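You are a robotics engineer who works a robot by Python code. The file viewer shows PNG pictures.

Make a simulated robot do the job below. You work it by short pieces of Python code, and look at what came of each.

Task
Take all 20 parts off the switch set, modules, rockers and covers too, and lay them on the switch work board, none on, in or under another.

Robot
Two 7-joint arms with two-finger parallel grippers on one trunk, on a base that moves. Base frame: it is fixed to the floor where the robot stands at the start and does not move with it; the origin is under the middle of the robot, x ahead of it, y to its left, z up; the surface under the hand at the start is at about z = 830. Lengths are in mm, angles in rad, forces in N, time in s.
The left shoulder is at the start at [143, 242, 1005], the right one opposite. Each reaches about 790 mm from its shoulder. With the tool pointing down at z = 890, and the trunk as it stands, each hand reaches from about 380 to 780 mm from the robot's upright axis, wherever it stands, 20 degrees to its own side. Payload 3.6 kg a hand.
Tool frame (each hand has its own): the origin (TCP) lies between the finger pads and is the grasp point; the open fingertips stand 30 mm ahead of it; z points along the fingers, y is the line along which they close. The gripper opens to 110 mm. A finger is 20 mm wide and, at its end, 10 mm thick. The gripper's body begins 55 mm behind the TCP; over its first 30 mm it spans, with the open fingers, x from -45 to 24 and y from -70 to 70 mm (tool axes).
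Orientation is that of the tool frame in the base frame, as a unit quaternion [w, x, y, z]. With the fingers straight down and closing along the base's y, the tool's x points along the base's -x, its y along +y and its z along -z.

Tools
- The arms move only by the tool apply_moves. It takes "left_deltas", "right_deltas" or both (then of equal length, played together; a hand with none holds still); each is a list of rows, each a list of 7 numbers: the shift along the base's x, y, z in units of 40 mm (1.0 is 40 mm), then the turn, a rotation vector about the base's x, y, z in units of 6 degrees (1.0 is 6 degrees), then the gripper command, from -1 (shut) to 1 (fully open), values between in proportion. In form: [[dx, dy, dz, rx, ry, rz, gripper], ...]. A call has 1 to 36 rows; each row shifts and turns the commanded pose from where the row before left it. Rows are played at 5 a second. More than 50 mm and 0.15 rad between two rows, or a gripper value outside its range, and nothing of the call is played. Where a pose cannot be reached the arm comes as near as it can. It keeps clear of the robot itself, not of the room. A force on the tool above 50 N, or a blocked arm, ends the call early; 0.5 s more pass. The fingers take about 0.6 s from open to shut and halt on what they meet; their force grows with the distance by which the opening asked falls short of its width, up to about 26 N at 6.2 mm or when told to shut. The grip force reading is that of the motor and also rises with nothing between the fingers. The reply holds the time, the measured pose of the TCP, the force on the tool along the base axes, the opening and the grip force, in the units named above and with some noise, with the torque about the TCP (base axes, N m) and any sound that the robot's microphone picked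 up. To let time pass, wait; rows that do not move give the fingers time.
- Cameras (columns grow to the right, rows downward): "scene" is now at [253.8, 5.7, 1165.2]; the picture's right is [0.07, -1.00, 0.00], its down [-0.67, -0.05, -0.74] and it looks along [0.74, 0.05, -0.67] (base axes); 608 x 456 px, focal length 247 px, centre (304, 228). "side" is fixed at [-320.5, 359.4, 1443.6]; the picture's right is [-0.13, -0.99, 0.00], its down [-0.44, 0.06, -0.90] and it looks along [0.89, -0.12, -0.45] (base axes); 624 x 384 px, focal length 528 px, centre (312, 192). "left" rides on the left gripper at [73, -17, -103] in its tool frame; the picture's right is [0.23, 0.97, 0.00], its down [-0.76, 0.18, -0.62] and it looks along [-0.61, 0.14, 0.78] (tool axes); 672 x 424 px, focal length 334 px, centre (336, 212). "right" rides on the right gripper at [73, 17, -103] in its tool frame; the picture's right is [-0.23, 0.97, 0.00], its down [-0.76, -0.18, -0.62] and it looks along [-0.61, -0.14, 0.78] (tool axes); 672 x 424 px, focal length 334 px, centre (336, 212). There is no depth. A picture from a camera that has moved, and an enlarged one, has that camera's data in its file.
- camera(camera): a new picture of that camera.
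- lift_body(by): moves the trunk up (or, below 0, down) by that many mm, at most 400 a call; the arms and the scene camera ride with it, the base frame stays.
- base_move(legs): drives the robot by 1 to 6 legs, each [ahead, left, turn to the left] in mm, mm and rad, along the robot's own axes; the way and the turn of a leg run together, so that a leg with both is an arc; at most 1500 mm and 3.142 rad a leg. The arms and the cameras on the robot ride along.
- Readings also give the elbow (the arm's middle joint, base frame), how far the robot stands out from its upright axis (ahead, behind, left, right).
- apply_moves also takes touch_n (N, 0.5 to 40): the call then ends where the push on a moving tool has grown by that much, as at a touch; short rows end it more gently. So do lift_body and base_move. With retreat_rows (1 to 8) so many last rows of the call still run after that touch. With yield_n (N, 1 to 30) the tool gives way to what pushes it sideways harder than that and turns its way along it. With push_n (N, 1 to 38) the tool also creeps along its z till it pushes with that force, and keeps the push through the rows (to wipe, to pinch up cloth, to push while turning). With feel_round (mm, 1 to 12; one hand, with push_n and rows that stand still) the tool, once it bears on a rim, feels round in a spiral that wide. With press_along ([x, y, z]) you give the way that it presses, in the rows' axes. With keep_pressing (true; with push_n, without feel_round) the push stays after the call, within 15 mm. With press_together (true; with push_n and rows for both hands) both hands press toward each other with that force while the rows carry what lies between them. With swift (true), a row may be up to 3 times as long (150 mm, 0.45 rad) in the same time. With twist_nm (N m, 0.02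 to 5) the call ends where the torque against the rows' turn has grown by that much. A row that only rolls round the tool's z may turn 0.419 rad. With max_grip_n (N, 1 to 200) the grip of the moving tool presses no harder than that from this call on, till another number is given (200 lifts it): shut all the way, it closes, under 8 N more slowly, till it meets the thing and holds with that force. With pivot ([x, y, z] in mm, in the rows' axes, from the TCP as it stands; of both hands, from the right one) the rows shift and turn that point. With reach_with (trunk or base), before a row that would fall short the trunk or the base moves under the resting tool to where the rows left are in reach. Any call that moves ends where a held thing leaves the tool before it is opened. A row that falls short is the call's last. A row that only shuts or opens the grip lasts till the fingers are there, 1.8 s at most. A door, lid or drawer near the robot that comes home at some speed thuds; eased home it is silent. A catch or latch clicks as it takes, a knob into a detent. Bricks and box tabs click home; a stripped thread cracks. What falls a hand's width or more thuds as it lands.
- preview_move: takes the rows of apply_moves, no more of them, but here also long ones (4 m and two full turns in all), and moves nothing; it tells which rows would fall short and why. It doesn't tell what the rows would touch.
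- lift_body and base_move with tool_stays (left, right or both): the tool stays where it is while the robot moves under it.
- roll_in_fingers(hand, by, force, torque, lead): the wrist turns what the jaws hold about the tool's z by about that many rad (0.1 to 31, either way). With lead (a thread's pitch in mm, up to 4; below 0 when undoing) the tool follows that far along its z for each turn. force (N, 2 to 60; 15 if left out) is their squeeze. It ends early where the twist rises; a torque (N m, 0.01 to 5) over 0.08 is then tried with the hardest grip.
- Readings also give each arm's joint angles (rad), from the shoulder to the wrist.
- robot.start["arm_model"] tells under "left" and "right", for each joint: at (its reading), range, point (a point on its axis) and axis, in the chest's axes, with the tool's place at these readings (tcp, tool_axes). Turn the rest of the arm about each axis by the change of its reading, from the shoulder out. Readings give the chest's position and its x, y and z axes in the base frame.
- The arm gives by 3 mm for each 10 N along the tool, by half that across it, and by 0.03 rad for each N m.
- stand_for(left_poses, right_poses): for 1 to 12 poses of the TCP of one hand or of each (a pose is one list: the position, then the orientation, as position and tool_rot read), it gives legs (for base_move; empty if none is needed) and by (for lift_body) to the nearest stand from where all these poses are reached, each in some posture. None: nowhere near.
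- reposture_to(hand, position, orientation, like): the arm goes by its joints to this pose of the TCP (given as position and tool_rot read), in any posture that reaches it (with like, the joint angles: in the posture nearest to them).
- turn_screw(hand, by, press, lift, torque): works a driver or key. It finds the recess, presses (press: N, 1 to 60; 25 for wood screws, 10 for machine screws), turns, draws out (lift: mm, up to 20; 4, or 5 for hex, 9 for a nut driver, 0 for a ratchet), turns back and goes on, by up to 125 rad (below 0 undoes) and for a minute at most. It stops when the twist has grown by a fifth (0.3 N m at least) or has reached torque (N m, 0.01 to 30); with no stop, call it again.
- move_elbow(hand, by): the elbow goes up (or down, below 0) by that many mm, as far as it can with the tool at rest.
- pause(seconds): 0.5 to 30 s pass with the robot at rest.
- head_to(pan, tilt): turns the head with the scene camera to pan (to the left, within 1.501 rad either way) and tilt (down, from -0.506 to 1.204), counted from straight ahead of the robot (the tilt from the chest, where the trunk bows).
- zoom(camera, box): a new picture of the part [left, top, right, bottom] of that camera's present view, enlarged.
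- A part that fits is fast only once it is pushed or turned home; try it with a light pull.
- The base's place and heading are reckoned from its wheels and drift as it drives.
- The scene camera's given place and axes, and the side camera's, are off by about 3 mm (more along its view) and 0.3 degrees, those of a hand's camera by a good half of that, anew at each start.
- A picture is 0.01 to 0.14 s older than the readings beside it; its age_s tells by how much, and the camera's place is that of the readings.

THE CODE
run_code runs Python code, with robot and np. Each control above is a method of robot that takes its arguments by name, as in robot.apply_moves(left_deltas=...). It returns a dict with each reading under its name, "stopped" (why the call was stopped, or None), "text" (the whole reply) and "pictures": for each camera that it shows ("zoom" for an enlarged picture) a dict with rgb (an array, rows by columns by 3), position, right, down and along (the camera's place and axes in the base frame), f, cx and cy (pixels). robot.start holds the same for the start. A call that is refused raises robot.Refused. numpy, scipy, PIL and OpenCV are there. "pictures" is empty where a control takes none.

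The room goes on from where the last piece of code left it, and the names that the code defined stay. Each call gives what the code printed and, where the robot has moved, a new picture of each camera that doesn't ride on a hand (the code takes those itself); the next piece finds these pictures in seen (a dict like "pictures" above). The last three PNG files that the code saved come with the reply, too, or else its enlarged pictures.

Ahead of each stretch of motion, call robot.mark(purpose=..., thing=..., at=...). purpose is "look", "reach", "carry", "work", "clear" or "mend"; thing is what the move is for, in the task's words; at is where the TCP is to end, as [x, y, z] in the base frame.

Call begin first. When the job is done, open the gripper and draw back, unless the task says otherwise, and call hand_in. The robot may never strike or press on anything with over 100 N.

Request:
begin()

```text
The code runs in /workdir/runs/start0.
time_s: 0.0
left_position: [352.4, 213.1, 1147.9]
left_tool_rot: [-0.001, -0.002, 1.0, -0.001]
left_wrist_force: [-0.5, -0.3, -0.4]
left_moment: [0.04, -0.01, -0.02]
left_grip_width: 109.9
left_gripper_force: 0.0
left_joint angles: [2.841, 0.831, -1.456, 1.911, -1.803, 2.721, -2.957]
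left_elbow: [279.0, 452.5, 1190.1]
right_position: [400.4, -96.3, 1076.2]
right_tool_rot: [-0.001, -0.001, 1.0, 0.0]
right_wrist_force: [1.1, 0.5, 0.0]
right_moment: [0.0, 0.0, 0.02]
right_grip_width: 110.0
right_gripper_force: 0.0
right_joint angles: [2.618, 0.52, -1.454, 1.908, -1.616, 2.213, -2.424]
right_elbow: [358.0, -371.2, 1189.1]
trunk travel left (down, up): [-125.0, 638.0]
robot x, y, heading: [-1.7, 1.1, 0.003]
stands out: [459.0, 270.0, 519.0, 433.0]
chest position: [125.8, -0.6, 1013.7]
chest axes: [[0.9386, 0.0, -0.3451], [0.0, 1.0, -0.0001], [0.3451, 0.0001, 0.9386]]
head pan, tilt: [0.068, 0.733]
at 0 s; pictures: scene, side
```

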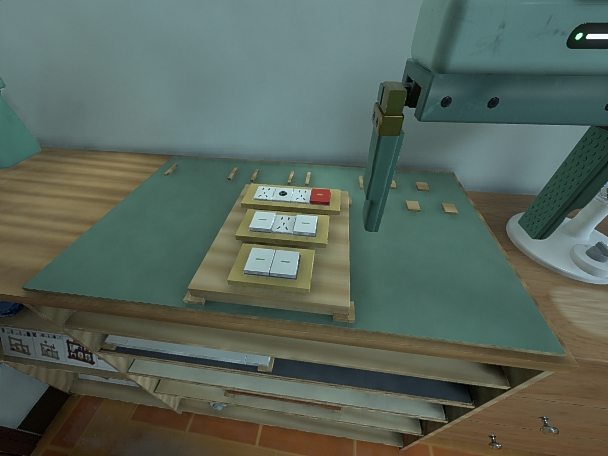

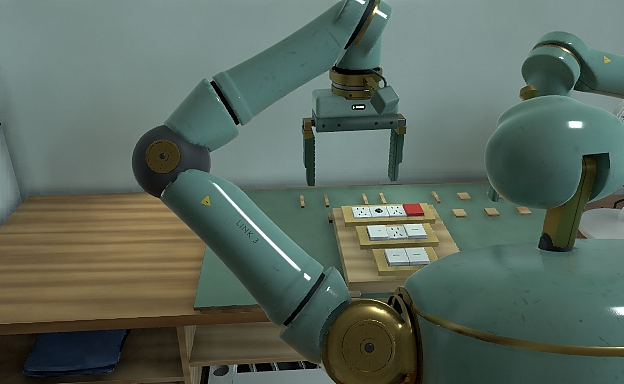

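```python
print(robot.start.keys())
print(robot.start['arm_model'])
from PIL import Image
def save(p,name,scale=1):
    im=Image.fromarray(np.asarray(p['rgb']).astype(np.uint8))
    if scale!=1: im=im.resize((int(im.width*scale),int(im.height*scale)),Image.LANCZOS)
    im.save(name)
r=robot.zoom(camera='scene',box=[170,160,380,330]); z1=r['pictures']['zoom']; print(r['text']); print({k:v for k,v in z1.items() if k!='rgb'}, z1['rgb'].shape)
save(z1,'a.png')
r=robot.zoom(camera='side',box=[280,170,550,310]); z2=r['pictures']['zoom']; save(z2,'b.png')
r=robot.zoom(camera='scene',box=[140,140,480,240]); z3=r['pictures']['zoom']; save(z3,'c.png')
```

```text
dict_keys(['stopped', 'text', 'time_s', 'left_position', 'left_tool_rot', 'left_wrist_force', 'left_moment', 'left_grip_width', 'left_gripper_force', 'left_joint angles', 'left_elbow', 'right_position', 'right_tool_rot', 'right_wrist_force', 'right_moment', 'right_grip_width', 'right_gripper_force', 'right_joint angles', 'right_elbow', 'trunk travel left (down, up)', 'robot x, y, heading', 'stands out', 'chest position', 'chest axes', 'head pan, tilt', 'pictures', 'arm_model'])
{'left': {'at': [2.84209, 0.83025, -1.45613, 1.91183, -1.80293, 2.72097, -2.95589], 'range': [[-1.15192, 2.96706], [-0.40143, 2.56563], [-2.56563, 2.56563], [0.03491, 2.51327], [-2.86234, 2.86234], [-2.86234, 2.86234], [-3.00197, 3.00197]], 'point': [[19.3, 173.6, 0.1], [19.3, 241.7, 0.1], [37.9, 310.7, 60.5], [84.4, 452.4, 222.7], [94.0, 385.2, 291.5], [100.7, 213.1, 384.8], [119.6, 213.0, 333.2]], 'axis': [[0.0, -1.0, -0.0001], [-0.9557, 0.0, 0.2945], [-0.1987, -0.7381, -0.6448], [0.9742, -0.0771, -0.2119], [-0.0341, 0.8786, -0.4764], [-0.0232, 0.852, 0.523], [-0.3444, 0.0014, 0.9388]], 'slides': [False, False, False, False, False, False, False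], 'tcp': [166.1, 212.8, 206.4], 'tool_axes': [[-0.9388, -0.0018, -0.3444], [-0.0012, 1.0, -0.0019], [0.3444, -0.0014, -0.9388]]}, 'right': {'at': [2.61869, 0.52046, -1.45473, 1.90834, -1.61687, 2.21255, -2.42409], 'range': [[-1.15192, 2.96706], [-0.40143, 2.56563], [-2.56563, 2.56563], [0.03491, 2.51327], [-2.86234, 2.86234], [-2.86234, 2.86234], [-3.00197, 3.00197]], 'point': [[19.3, -173.7, 0.1], [19.3, -241.8, 0.1], [59.8, -288.3, 70.5], [158.5, -371.8, 248.9], [171.3, -287.1, 293.5], [170.3, -95.6, 334.6], [189.2, -95.6, 282.9]], 'axis': [[0.0, -1.0, -0.0001], [0.8667, 0.0, -0.4988], [0.4327, -0.4973, 0.7519], [-0.8896, -0.1005, 0.4455], [-0.0056, 0.9778, 0.2095], [-0.3624, 0.6521, -0.6659], [0.3446, -0.0001, -0.9387]], 'slides': [False, False, False, False, False, False, False], 'tcp': [235.7, -95.6, 156.2], 'tool_axes': [[-0.9387, -0.0004, -0.3446], [-0.0004, 1.0, -0.0002], [0.3446, -0.0001, -0.9387]]}}
2.68 times; it has an f, cx and cy of its own
{'position': array([ 253.8,    5.7, 1165.2]), 'right': array([ 0.068 , -0.9977,  0.    ]), 'down': array([-0.6681, -0.0455, -0.7427]), 'along': array([ 0.741 ,  0.0505, -0.6696]), 'f': 661.3, 'cx': 381.8, 'cy': 182.4, 'age_s': 0.108} (456, 608, 3)
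at 0 s; pictures: a.png, b.png, c.png
```

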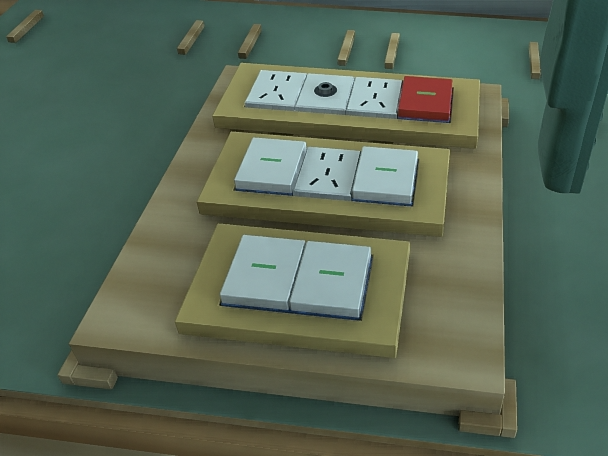

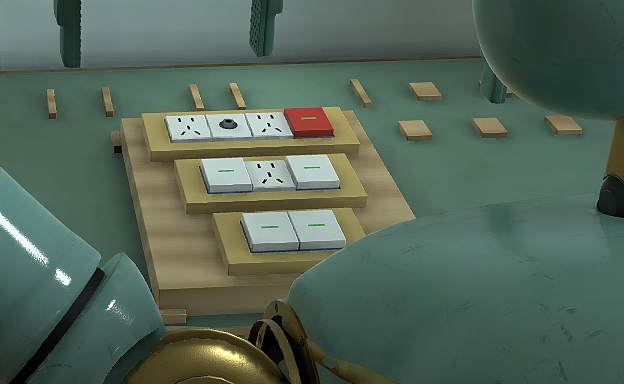

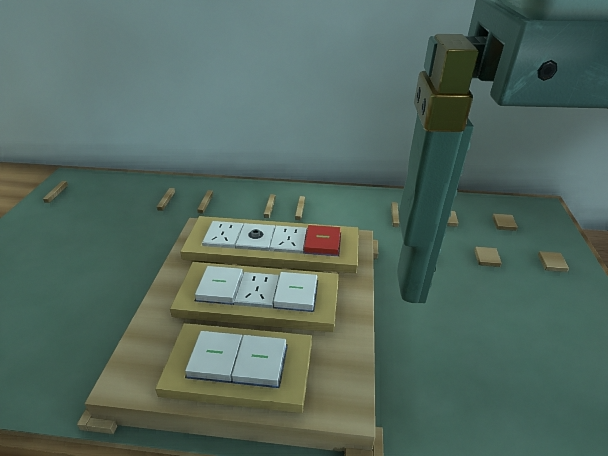

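```python
r=robot.camera(camera='left'); pl=r['pictures']['left']; save(pl,'a.png',1.5)
r=robot.camera(camera='right'); pr=r['pictures']['right']; save(pr,'b.png',1.5)
print({k:v for k,v in pl.items() if k!='rgb'}); print({k:v for k,v in pr.items() if k!='rgb'})
r=robot.zoom(camera='scene',box=[220,225,324,303]); z4=r['pictures']['zoom']; save(z4,'c.png',1.5)
```

```text
{'position': array([ 281.1,  197.2, 1249.2]), 'right': array([-0.2283,  0.9736, -0.0016]), 'down': array([0.7624, 0.1798, 0.6217]), 'along': array([ 0.6056,  0.1407, -0.7832]), 'f': 334.4, 'cx': 336.0, 'cy': 212.0, 'age_s': 0.1}
{'position': array([ 328.8,  -80.2, 1181.2]), 'right': array([2.268e-01, 9.739e-01, 4.000e-04]), 'down': array([ 0.7622, -0.1779,  0.6225]), 'along': array([ 0.6064, -0.1408, -0.7826]), 'f': 334.4, 'cx': 336.0, 'cy': 212.0, 'age_s': 0.119}
at 0 s; pictures: a.png, b.png, c.png
```

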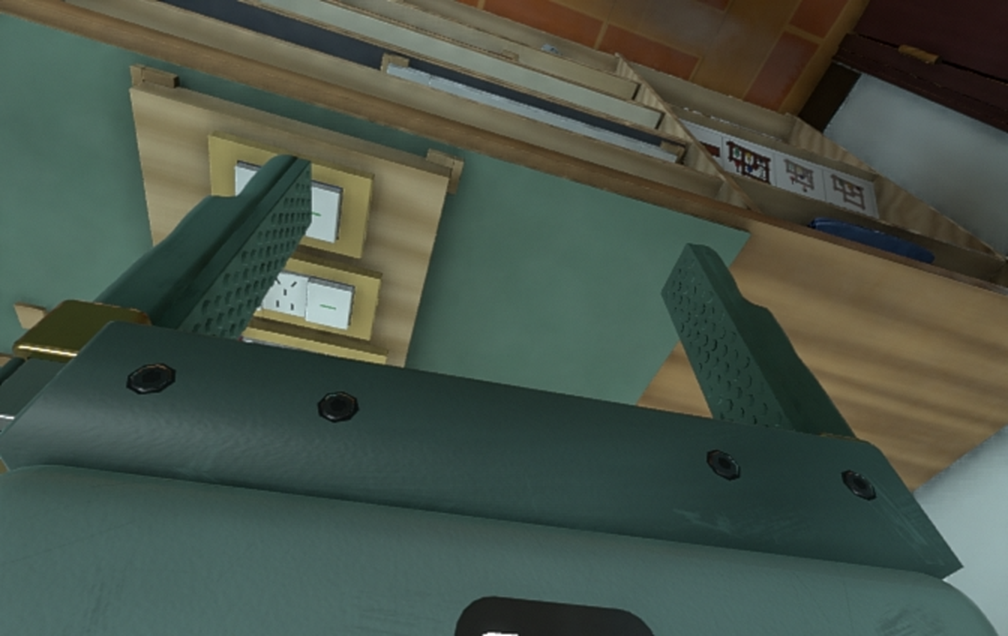

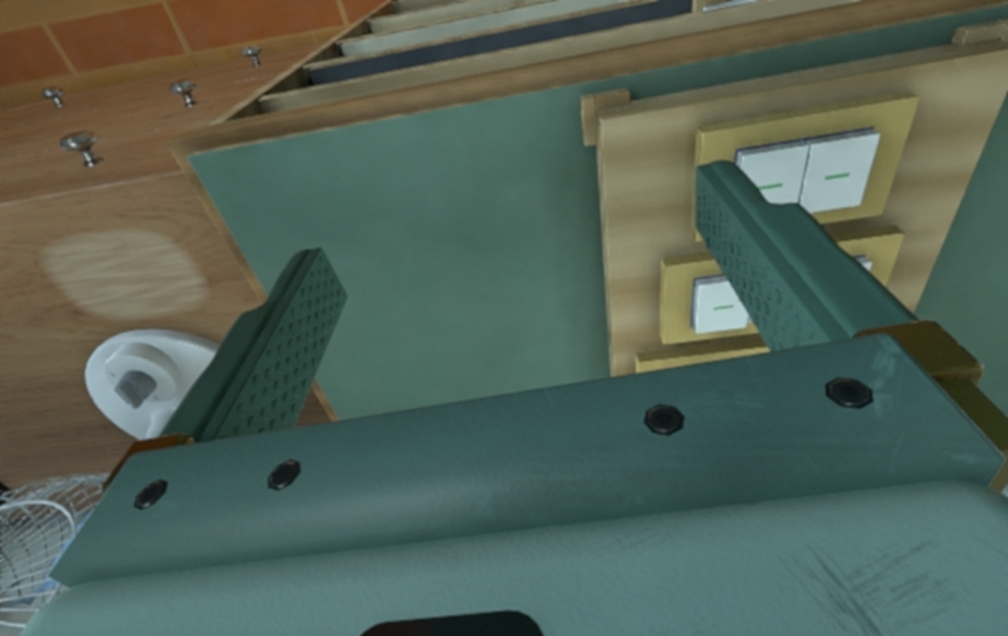

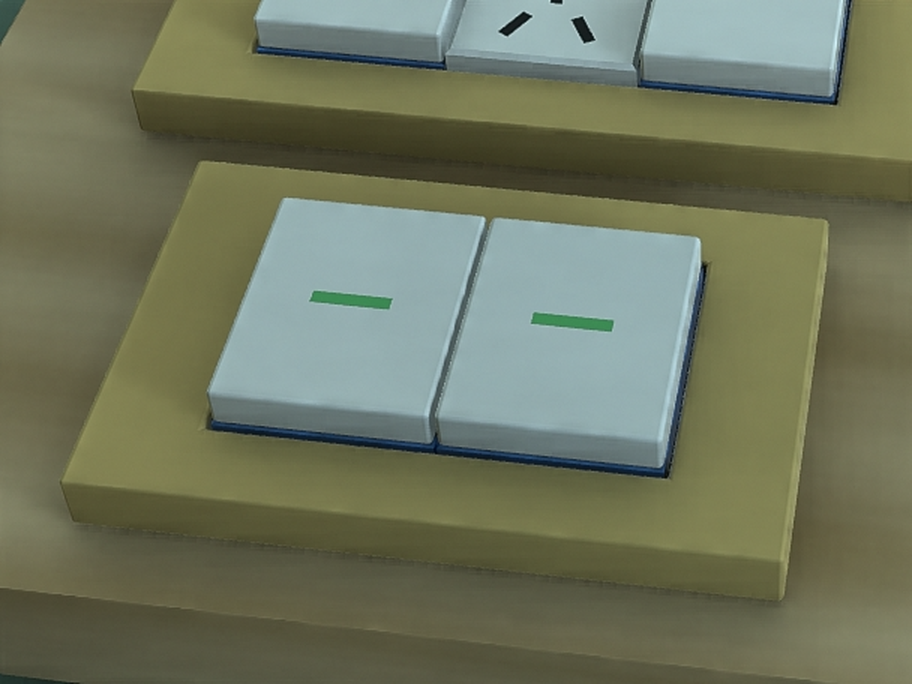

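```python
import cv2
from scipy.spatial.transform import Rotation as Rot
def ray(p,u,v):
    d=np.array(p['along'])+(u-p['cx'])/p['f']*np.array(p['right'])+(v-p['cy'])/p['f']*np.array(p['down'])
    return np.array(p['position'],float), d/np.linalg.norm(d)
def onz(p,u,v,z):
    o,d=ray(p,u,v); return o+d*(z-o[2])/d[2]
def proj(p,X):
    d=np.array(X,float)-np.array(p['position']); a=d@np.array(p['along'])
    return np.array([p['cx']+p['f']*(d@np.array(p['right']))/a, p['cy']+p['f']*(d@np.array(p['down']))/a])
def tri(*obs):
    A=np.zeros((3,3));b=np.zeros(3)
    for p,u,v in obs:
        o,d=ray(p,u,v);M=np.eye(3)-np.outer(d,d);A+=M;b+=M@o
    X=np.linalg.solve(A,b)
    res=[np.linalg.norm(np.cross(X-ray(p,u,v)[0],ray(p,u,v)[1])) for p,u,v in obs]
    return X,np.round(res,1)
def Z(cam,box):
    return robot.zoom(camera=cam,box=[int(b) for b in box])['pictures']['zoom']
np.set_printoptions(precision=2,suppress=True)
s1=Z('scene',[216,175,356,280]); save(s1,'a.png',2)
s2=Z('side',[330,195,460,275]); save(s2,'b.png',2)
s3=Z('right',[370,20,672,250]); save(s3,'c.png',2)
for p in (s1,s2,s3): print({k:v for k,v in p.items() if k!='rgb'},p['rgb'].shape)
```

```text
{'position': array([ 253.8,    5.7, 1165.2]), 'right': array([ 0.07, -1.  ,  0.  ]), 'down': array([-0.67, -0.05, -0.74]), 'along': array([ 0.74,  0.05, -0.67]), 'f': 1070.7, 'cx': 382.2, 'cy': 230.2, 'age_s': 0.108} (456, 608, 3)
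{'position': array([-320.5,  359.4, 1443.6]), 'right': array([-0.13, -0.99,  0.  ]), 'down': array([-0.44,  0.06, -0.9 ]), 'along': array([ 0.89, -0.12, -0.45]), 'f': 2532.1, 'cx': -86.4, 'cy': -14.4, 'age_s': 0.115} (384, 624, 3)
{'position': array([ 328.8,  -80.2, 1181.2]), 'right': array([0.23, 0.97, 0.  ]), 'down': array([ 0.76, -0.18,  0.62]), 'along': array([ 0.61, -0.14, -0.78]), 'f': 616.5, 'cx': 52.6, 'cy': 353.9, 'age_s': 0.119} (424, 672, 3)
at 0 s; pictures: a.png, b.png, c.png
```

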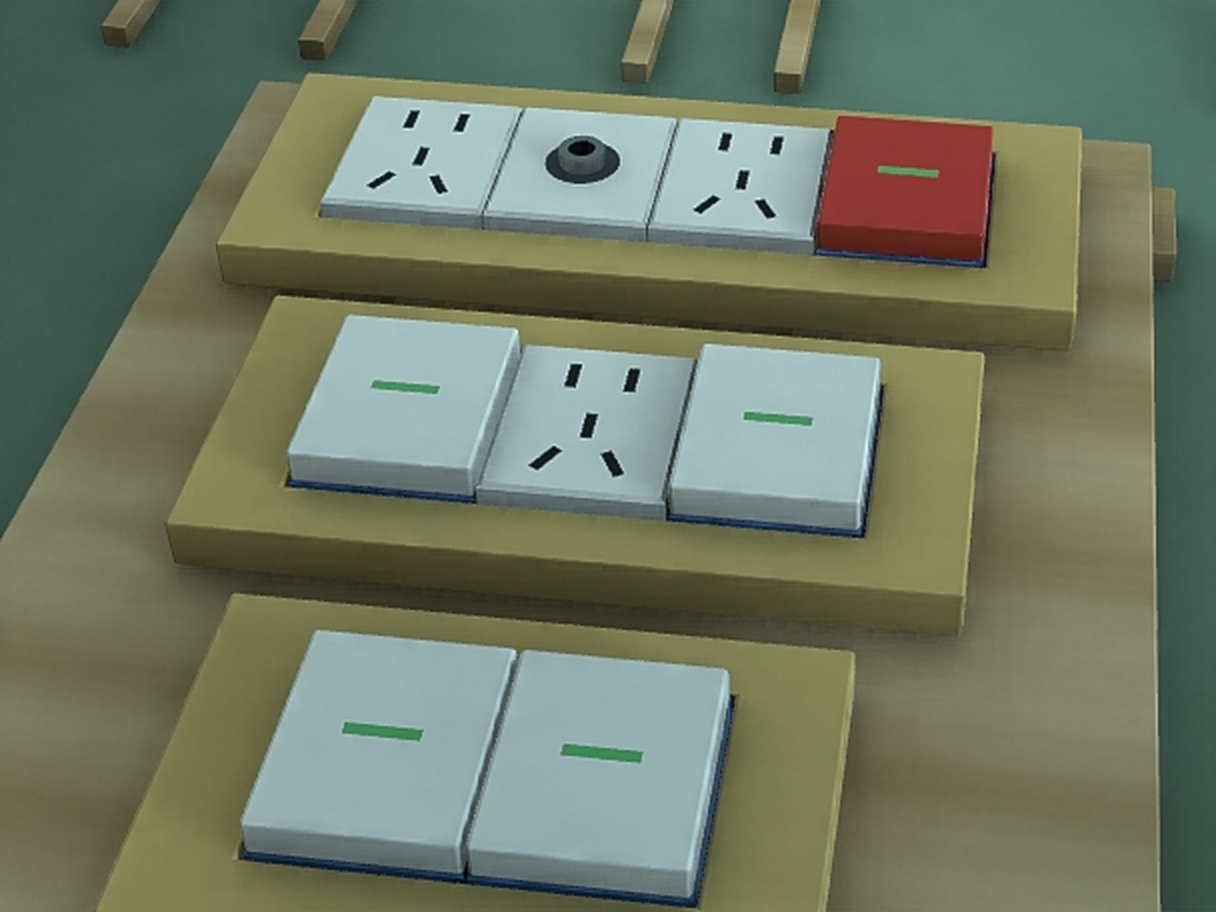

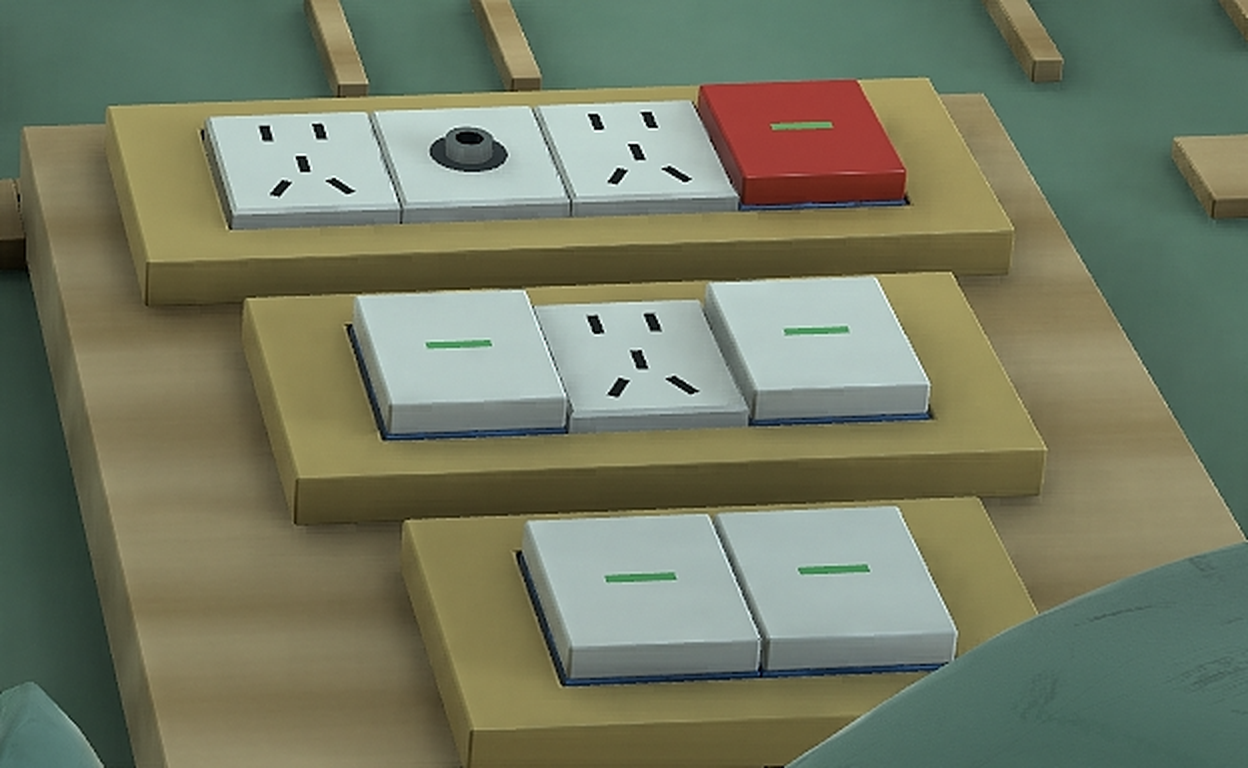

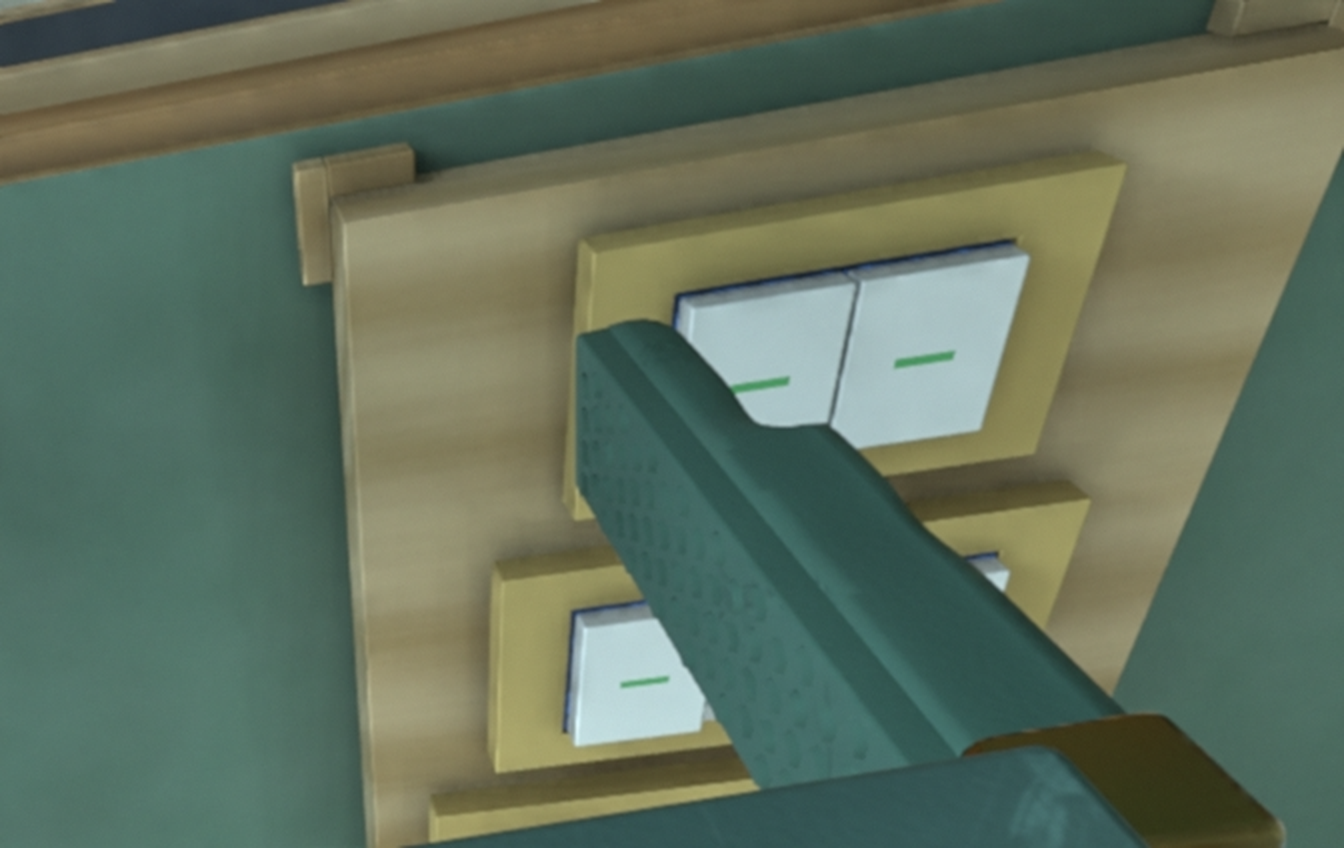

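```python
def T(name,*obs):
    X,res=tri(*[(p,u/2,v/2) for p,u,v in obs]); print(name,X,res); return X
# cover C (far) top corners
T('C far-left',(s1,306,73),(s2,106,107))
T('C far-right',(s1,1082,127),(s2,928,78))
T('C near-left',(s1,217,244),(s2,147,262))
T('C near-right',(s1,1077,311),(s2,1014,230),(s3,436,816))
T('B far-left',(s1,275,296),(s2,243,298))
T('B far-right',(s1,984,353),(s2,951,272),(s3,496,772))
T('B near-left',(s1,166,522),(s2,296,479),(s3,1090,500))
T('B near-right',(s1,965,597),(s2,1047,448),(s3,501,580))
T('A far-left',(s1,231,594),(s2,403,521),(s3,1035,453))
T('A far-right',(s1,855,652),(s2,977,497),(s3,574,520))
T('A1 mark',(s1,383,731),(s2,641,577),(s3,925,359))
T('A2 mark',(s1,602,753),(s2,834,569))
T('B1 mark',(s1,405,387),(s2,459,344))
T('B3 mark',(s1,778,418),(s2,817,330),(s3,645,682))
T('C4 mark',(s1,908,172),(s2,801,126))
T('B2 hole',(s1,589,426),(s2,640,359))
T('C1 hole',(s1,421,156),(s2,303,163))
T('C3 hole',(s1,742,180),(s2,637,152))
T('board far-left',(s1,260,82),(s2,23,127))
T('board far-right',(s1,1151,144),(s2,984,94))
X,res=tri((z4,61/1.5,482/1.5),(s3,1126/2,166/2));print('A near-left',X,res)
X,res=tri((z4,786/1.5,563/1.5),(s3,595/2,252/2));print('A near-right',X,res)
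X,res=tri((z1,505,394),(s3,343/2,222/2));print('board near-right',X,res)
```

```text
C far-left [715.83 154.15 878.07] [4. 4.]
C far-right [694.36 -39.61 884.07] [3.7 3.7]
C near-left [642.16 158.04 878.19] [4. 4.]
C near-right [628.92 -37.05 880.64] [4.8 2.7 2.1]
B far-left [623.2  140.08 878.63] [3.9 3.9]
B far-right [613.41 -16.89 880.37] [4.8 2.4 2.4]
B near-left [550.48 144.55 879.4 ] [4.5 2.2 2.3]
B near-right [539.24 -12.66 880.79] [4.2 2.3 2. ]
A far-left [531.4  126.47 879.86] [4.3 2.1 2.2]
A far-right [524.23   7.62 880.14] [4.  2.1 2. ]
A1 mark [491.78  88.27 889.  ] [3.9 1.9 2. ]
A2 mark [485.96  50.02 890.96] [2.7 2.7]
B1 mark [582.03 102.03 888.62] [3.5 3.5]
B3 mark [579.03  25.32 889.03] [4.6 2.3 2.4]
C4 mark [662.92   1.77 890.76] [3.8 3.8]
B2 hole [575.24  63.93 886.13] [3.4 3.4]
C1 hole [672.69 116.13 883.67] [4.1 4.1]
C3 hole [664.54  39.72 885.75] [3.9 3.9]
board far-left [729.87 171.38 866.2 ] [4.3 4.3]
board far-right [703.61 -57.75 873.8 ] [3.7 3.7]
A near-left [458.56 131.02 877.21] [3. 3.]
A near-right [452.71  12.72 873.93] [2.3 2.3]
board near-right [437.71 -44.27 858.12] [1.3 1.3]
at 0 s; pictures: none, as the robot has not moved
```

```python
s4=Z('left',[70,30,370,250]); save(s4,'a.png',2)
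s5=Z('scene',[176,215,368,335]); save(s5,'b.png',2)
s6=Z('side',[290,180,540,260]); save(s6,'c.png',2)
```

```text
at 0 s; pictures: a.png, b.png, c.png
```

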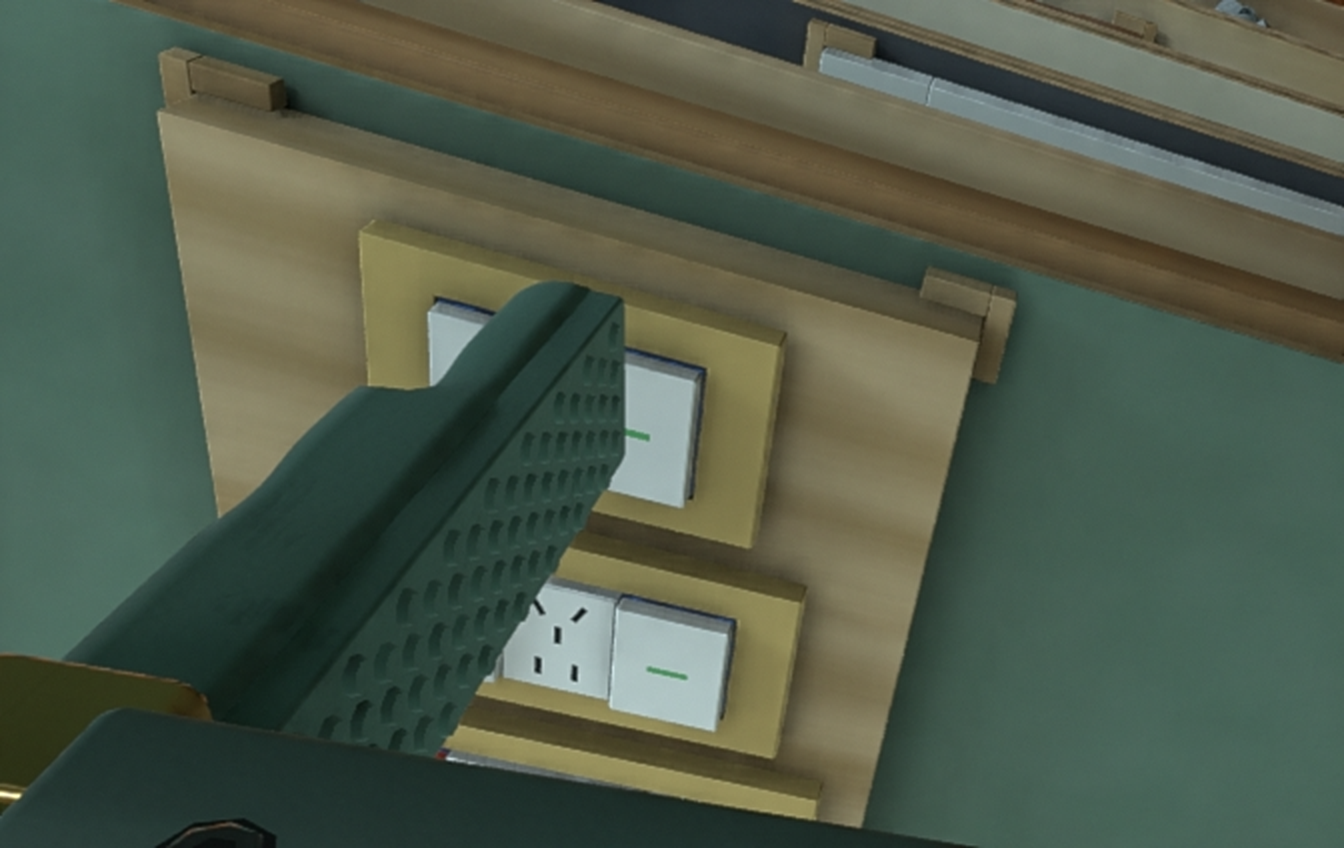

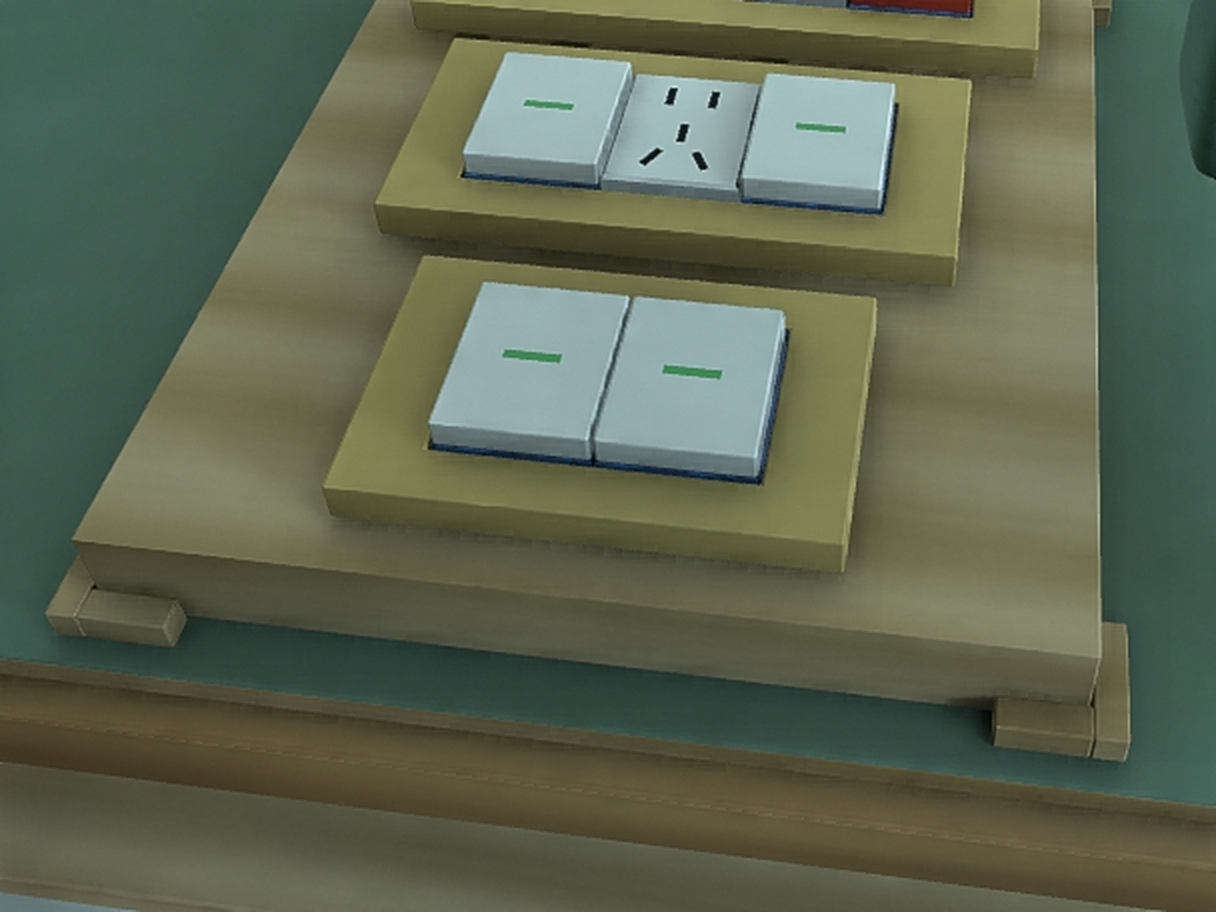

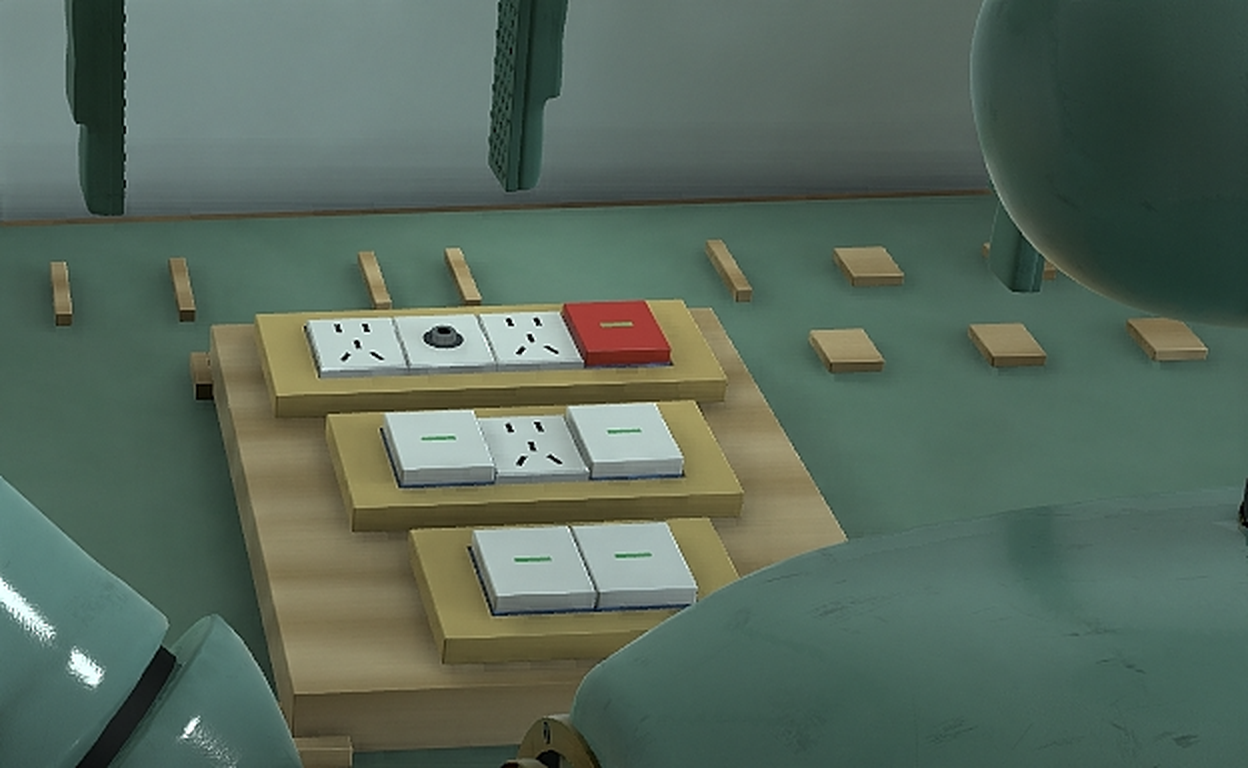

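```python
from scipy.optimize import least_squares
camof={id(s1):'scene',id(s5):'scene',id(s2):'side',id(s6):'side',id(s3):'right',id(s4):'left'}
P={
'Cfl':('cov',[(s1,306,73),(s2,106,107)]),
'Cfr':('cov',[(s1,1082,127),(s2,928,78)]),
'Cnl':('cov',[(s1,217,244),(s2,147,262),(s4,817,801)]),
'Cnr':('cov',[(s1,1077,311),(s2,1014,230),(s3,436,816)]),
'Bfl':('cov',[(s1,275,296),(s2,243,298),(s4,774,758)]),
'Bfr':('cov',[(s1,984,353),(s2,951,272),(s3,496,772)]),
'Bnl':('cov',[(s1,166,522),(s2,296,479),(s3,1090,500),(s4,801,602)]),
'Bnr':('cov',[(s1,965,597),(s2,1047,448),(s3,501,580)]),
'Afl':('cov',[(s1,231,594),(s2,403,521),(s3,1035,453),(s4,751,548)]),
'Afr':('cov',[(s1,855,652),(s2,977,497),(s3,574,520)]),
'Anl':('cov',[(s5,323,488),(s2,470,730),(s3,1126,166),(s4,779,347)]),
'Anr':('cov',[(s5,848,543),(s3,595,252),(s4,360,233)]),
'A1':('rock',[(s1,383,731),(s2,641,577),(s3,925,359)]),
'A2':('rock',[(s1,602,753),(s2,834,569)]),
'B1':('rock',[(s1,405,387),(s2,459,344),(s4,667,673)]),
'B3':('rock',[(s1,778,418),(s2,817,330),(s3,645,682)]),
'C4':('rock',[(s1,908,172),(s2,801,126)]),
'B2':('sock',[(s1,589,426),(s2,640,359),(s4,557,635)]),
'C1':('sock',[(s1,421,156),(s2,303,163)]),
'C3':('sock',[(s1,742,180),(s2,637,152)]),
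'bfl':('board',[(s1,260,82),(s2,23,127)]),
'bfr':('board',[(s1,1151,144),(s2,984,94)]),
'bnl':('board',[(s5,74,541),(s6,294,695),(s4,977,342)]),
'bnr':('board',[(s5,1101,657),(s3,343,222),(s4,158,113)]),
'Cnl_b':('covb',[(s1,223,282),(s2,147,306)]),
'Bnl_b':('covb',[(s1,174,562),(s2,295,525),(s4,806,586)]),
'Bnr_b':('covb',[(s1,960,634),(s2,1042,494),(s3,494,561)]),
'Anr_b':('covb',[(s5,843,572),(s3,580,240),(s4,373,219)]),
'slat1':('slat',[(s1,635,65),(s2,353,84)]),
'slat2':('slat',[(s1,788,74),(s2,526,78)]),
'slat0':('slat',[(s1,313,40),(s6,188,308)]),
'slat00':('slat',[(s1,114,27),(s6,63,313)]),
}
cams=['scene','side','left','right']
def corr(p,e):
    B=np.array([p['right'],p['down'],p['along']],float).T
    B2=B@Rot.from_rotvec(e[3:]).as_matrix()
    q=dict(p);q['position']=np.array(p['position'])+B@e[:3];q['right'],q['down'],q['along']=B2.T
    return q
names=list(P);groups=sorted({g for g,_ in P.values()})
X0=np.array([tri(*[(p,u/2,v/2) for p,u,v in P[n][1]])[0] for n in names])
def unpack(x):
    E={c:x[6*i:6*i+6] for i,c in enumerate(cams)};zs=dict(zip(groups,x[24:24+len(groups)]));XY=x[24+len(groups):].reshape(-1,2)
    return E,zs,{n:np.array([*XY[i],zs[P[n][0]]]) for i,n in enumerate(names)}
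def fres(x):
    E,zs,X=unpack(x);r=[]
    C={id(p):corr(p,E[camof[id(p)]]) for p in (s1,s2,s3,s4,s5,s6)}
    for n in names:
        for p,u,v in P[n][1]: r+=list((proj(C[id(p)],X[n])-[u/2,v/2])/0.6)
    for c in cams:
        k=1 if c in('scene','side') else 0.6
        r+=list(E[c][:3]/(k*np.array([2,2,3.5])))+list(E[c][3:]/(k*np.radians(0.25)))
    return np.array(r)
x0=np.r_[np.zeros(24),[np.mean([X0[i,2] for i,n in enumerate(names) if P[n][0]==g]) for g in groups],X0[:,:2].ravel()]
sol=least_squares(fres,x0,x_scale='jac');E,zs,X=unpack(sol.x)
print(np.sqrt(np.mean(sol.fun**2)),np.abs(sol.fun).max())
for c in cams: print(c,E[c][:3],np.degrees(E[c][3:]))
print(zs)
for n in names: print(n,X[n])
cov=np.linalg.inv(sol.jac.T@sol.jac);print(np.sqrt(np.diag(cov))[24:36])
```

```text
0.5304671280055008 2.208669685612866
scene [-0.47 -3.11 -4.11] [0.07 0.03 0.05]
side [ 0.22  0.56 -1.42] [-0.17 -0.07  0.05]
left [-0.41  0.35 -0.27] [ 0.03  0.01 -0.02]
right [ 0.09 -1.2   2.3 ] [ 0.1  -0.13 -0.06]
{'board': np.float64(863.7809811969204), 'cov': np.float64(876.0627913919647), 'covb': np.float64(865.4744841856864), 'rock': np.float64(885.0996724340782), 'slat': np.float64(842.5474661249276), 'sock': np.float64(881.023514859094)}
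Cfl [719.69 155.62 876.06]
Cfr [707.82 -42.31 876.06]
Cnl [645.69 159.66 876.06]
Cnr [633.47 -37.75 876.06]
Bfl [627.11 141.6  876.06]
Bfr [617.33 -17.24 876.06]
Bnl [552.75 145.82 876.06]
Bnr [542.86 -12.96 876.06]
Afl [533.97 127.72 876.06]
Afr [527.05   7.63 876.06]
Anl [459.93 131.82 876.06]
Anr [452.65  11.91 876.06]
A1 [494.19  89.2  885.1 ]
A2 [491.82  50.36 885.1 ]
B1 [586.91 103.21 885.1 ]
B3 [582.3   25.48 885.1 ]
C4 [672.24   0.81 885.1 ]
B2 [582.01  64.41 881.02]
C1 [677.29 117.33 881.02]
C3 [672.25  39.7  881.02]
bfl [734.31 173.02 863.78]
bfr [720.12 -61.69 863.78]
bnl [449.83 189.89 863.78]
bnr [435.88 -44.73 863.78]
Cnl_b [644.64 159.72 865.47]
Bnl_b [552.12 145.84 865.47]
Bnr_b [542.68 -12.7  865.47]
Anr_b [452.47  11.8  865.47]
slat1 [784.3   79.36 842.55]
slat2 [781.98  35.06 842.55]
slat0 [791.37 174.78 842.55]
slat00 [794.73 235.19 842.55]
[1.95 1.89 1.93 1.86 2.1  1.91 2.48 1.2  2.48 1.23 2.17 1.13]
at 0 s; pictures: none, as the robot has not moved
```

```python
def fix(p,cam): return corr(p,E[cam])
def topview(p,z,xr,yr,s=1.5,grid=50):
    xs=np.arange(xr[1],xr[0],-1/s);ys=np.arange(yr[1],yr[0],-1/s)
    XX,YY=np.meshgrid(xs,ys,indexing='ij')
    d=np.stack([XX,YY,np.full_like(XX,z)],-1)-p['position'];a=d@p['along']
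    u=p['cx']+p['f']*(d@p['right'])/a-0.5;v=p['cy']+p['f']*(d@p['down'])/a-0.5
    im=cv2.remap(np.asarray(p['rgb']).astype(np.uint8),u.astype(np.float32),v.astype(np.float32),cv2.INTER_CUBIC)
    if grid:
        ov=im.copy()
        for x in range(int(np.ceil(xr[0]/grid))*grid,int(xr[1]),grid):
            r=int((xr[1]-x)*s);cv2.line(ov,(0,r),(im.shape[1],r),(255,255,0),1);cv2.putText(im,str(x),(2,r-2),0,0.4,(255,255,255),1);cv2.putText(ov,str(x),(2,r-2),0,0.4,(255,255,255),1)
        for y in range(int(np.ceil(yr[0]/grid))*grid,int(yr[1]),grid):
            c=int((yr[1]-y)*s);cv2.line(ov,(c,0),(c,im.shape[0]),(255,255,0),1);cv2.putText(im,str(y),(c+2,12),0,0.4,(255,255,255),1);cv2.putText(ov,str(y),(c+2,12),0,0.4,(255,255,255),1)
        im=cv2.addWeighted(im,0.7,ov,0.3,0)
    return im
sc=fix(robot.camera(camera='scene')['pictures']['scene'],'scene')
Image.fromarray(topview(sc,836,(380,920),(-380,480))).save('a.png')
for uv in [(24,288),(172,156),(453,172),(565,355)]: print(onz(sc,*uv,836))
c1=fix(s1,'scene');c2=fix(s2,'side');c5=fix(s5,'scene');c6=fix(s6,'side');c3=fix(s3,'right');c4=fix(s4,'left')
T('slat2 bottom',(c1,787,93),(c2,526,94))
T('slat0 bottom',(c1,314,58),(c6,188,321))
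T('slat00 bottom',(c1,117,45),(c6,63,326))
T('stop bottom',(c5,1126,761),(c3,293,160),(c4,174,47))
T('stop top',(c5,1131,741),(c3,297,168),(c4,160,53))
print('rocker A1');
for uv in [(315,630),(517,649),(460,848),(241,824)]: print(onz(c1,uv[0]/2,uv[1]/2,885.1))
print('socket B2')
for uv in [(526,346),(696,358),(664,501),(477,487)]: print(onz(c1,uv[0]/2,uv[1]/2,881))
T('rocker A1 nl bottom',(c1,246,850),(c2,570,678))
T('rocker A1 nl top',(c1,241,824),(c2,570,647))
zz=Z('scene',[236,255,300,303]);save(zz,'b.png',2)
zz=Z('side',[362,222,412,254]);save(zz,'c.png',2)
```

```text
[450.96 467.44 836.  ]
[919.88 448.3  836.  ]
[ 877.21 -356.75  836.  ]
[ 401.92 -320.88  836.  ]
slat2 bottom [779.94  35.22 838.26] [0.7 0.7]
slat0 bottom [789.58 174.89 837.12] [0.4 0.4]
slat00 bottom [794.39 235.44 836.18] [0.4 0.4]
stop bottom [426.16 -52.86 837.14] [0.3 0.3 0. ]
stop top [426.33 -52.73 844.87] [0.7 0.4 0.3]
rocker A1
[517.39 106.41 885.1 ]
[515.16  68.79 885.1 ]
[469.95  71.36 885.1 ]
[472.45 108.83 885.1 ]
socket B2
[607.01  81.31 881.  ]
[605.39  44.5  881.  ]
[560.45  46.76 881.  ]
[562.03  84.36 881.  ]
rocker A1 nl bottom [472.45 109.1  877.8 ] [0.2 0.2]
rocker A1 nl top [473.15 109.18 884.31] [0.1 0.1]
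at 0 s; pictures: a.png, b.png, c.png
```

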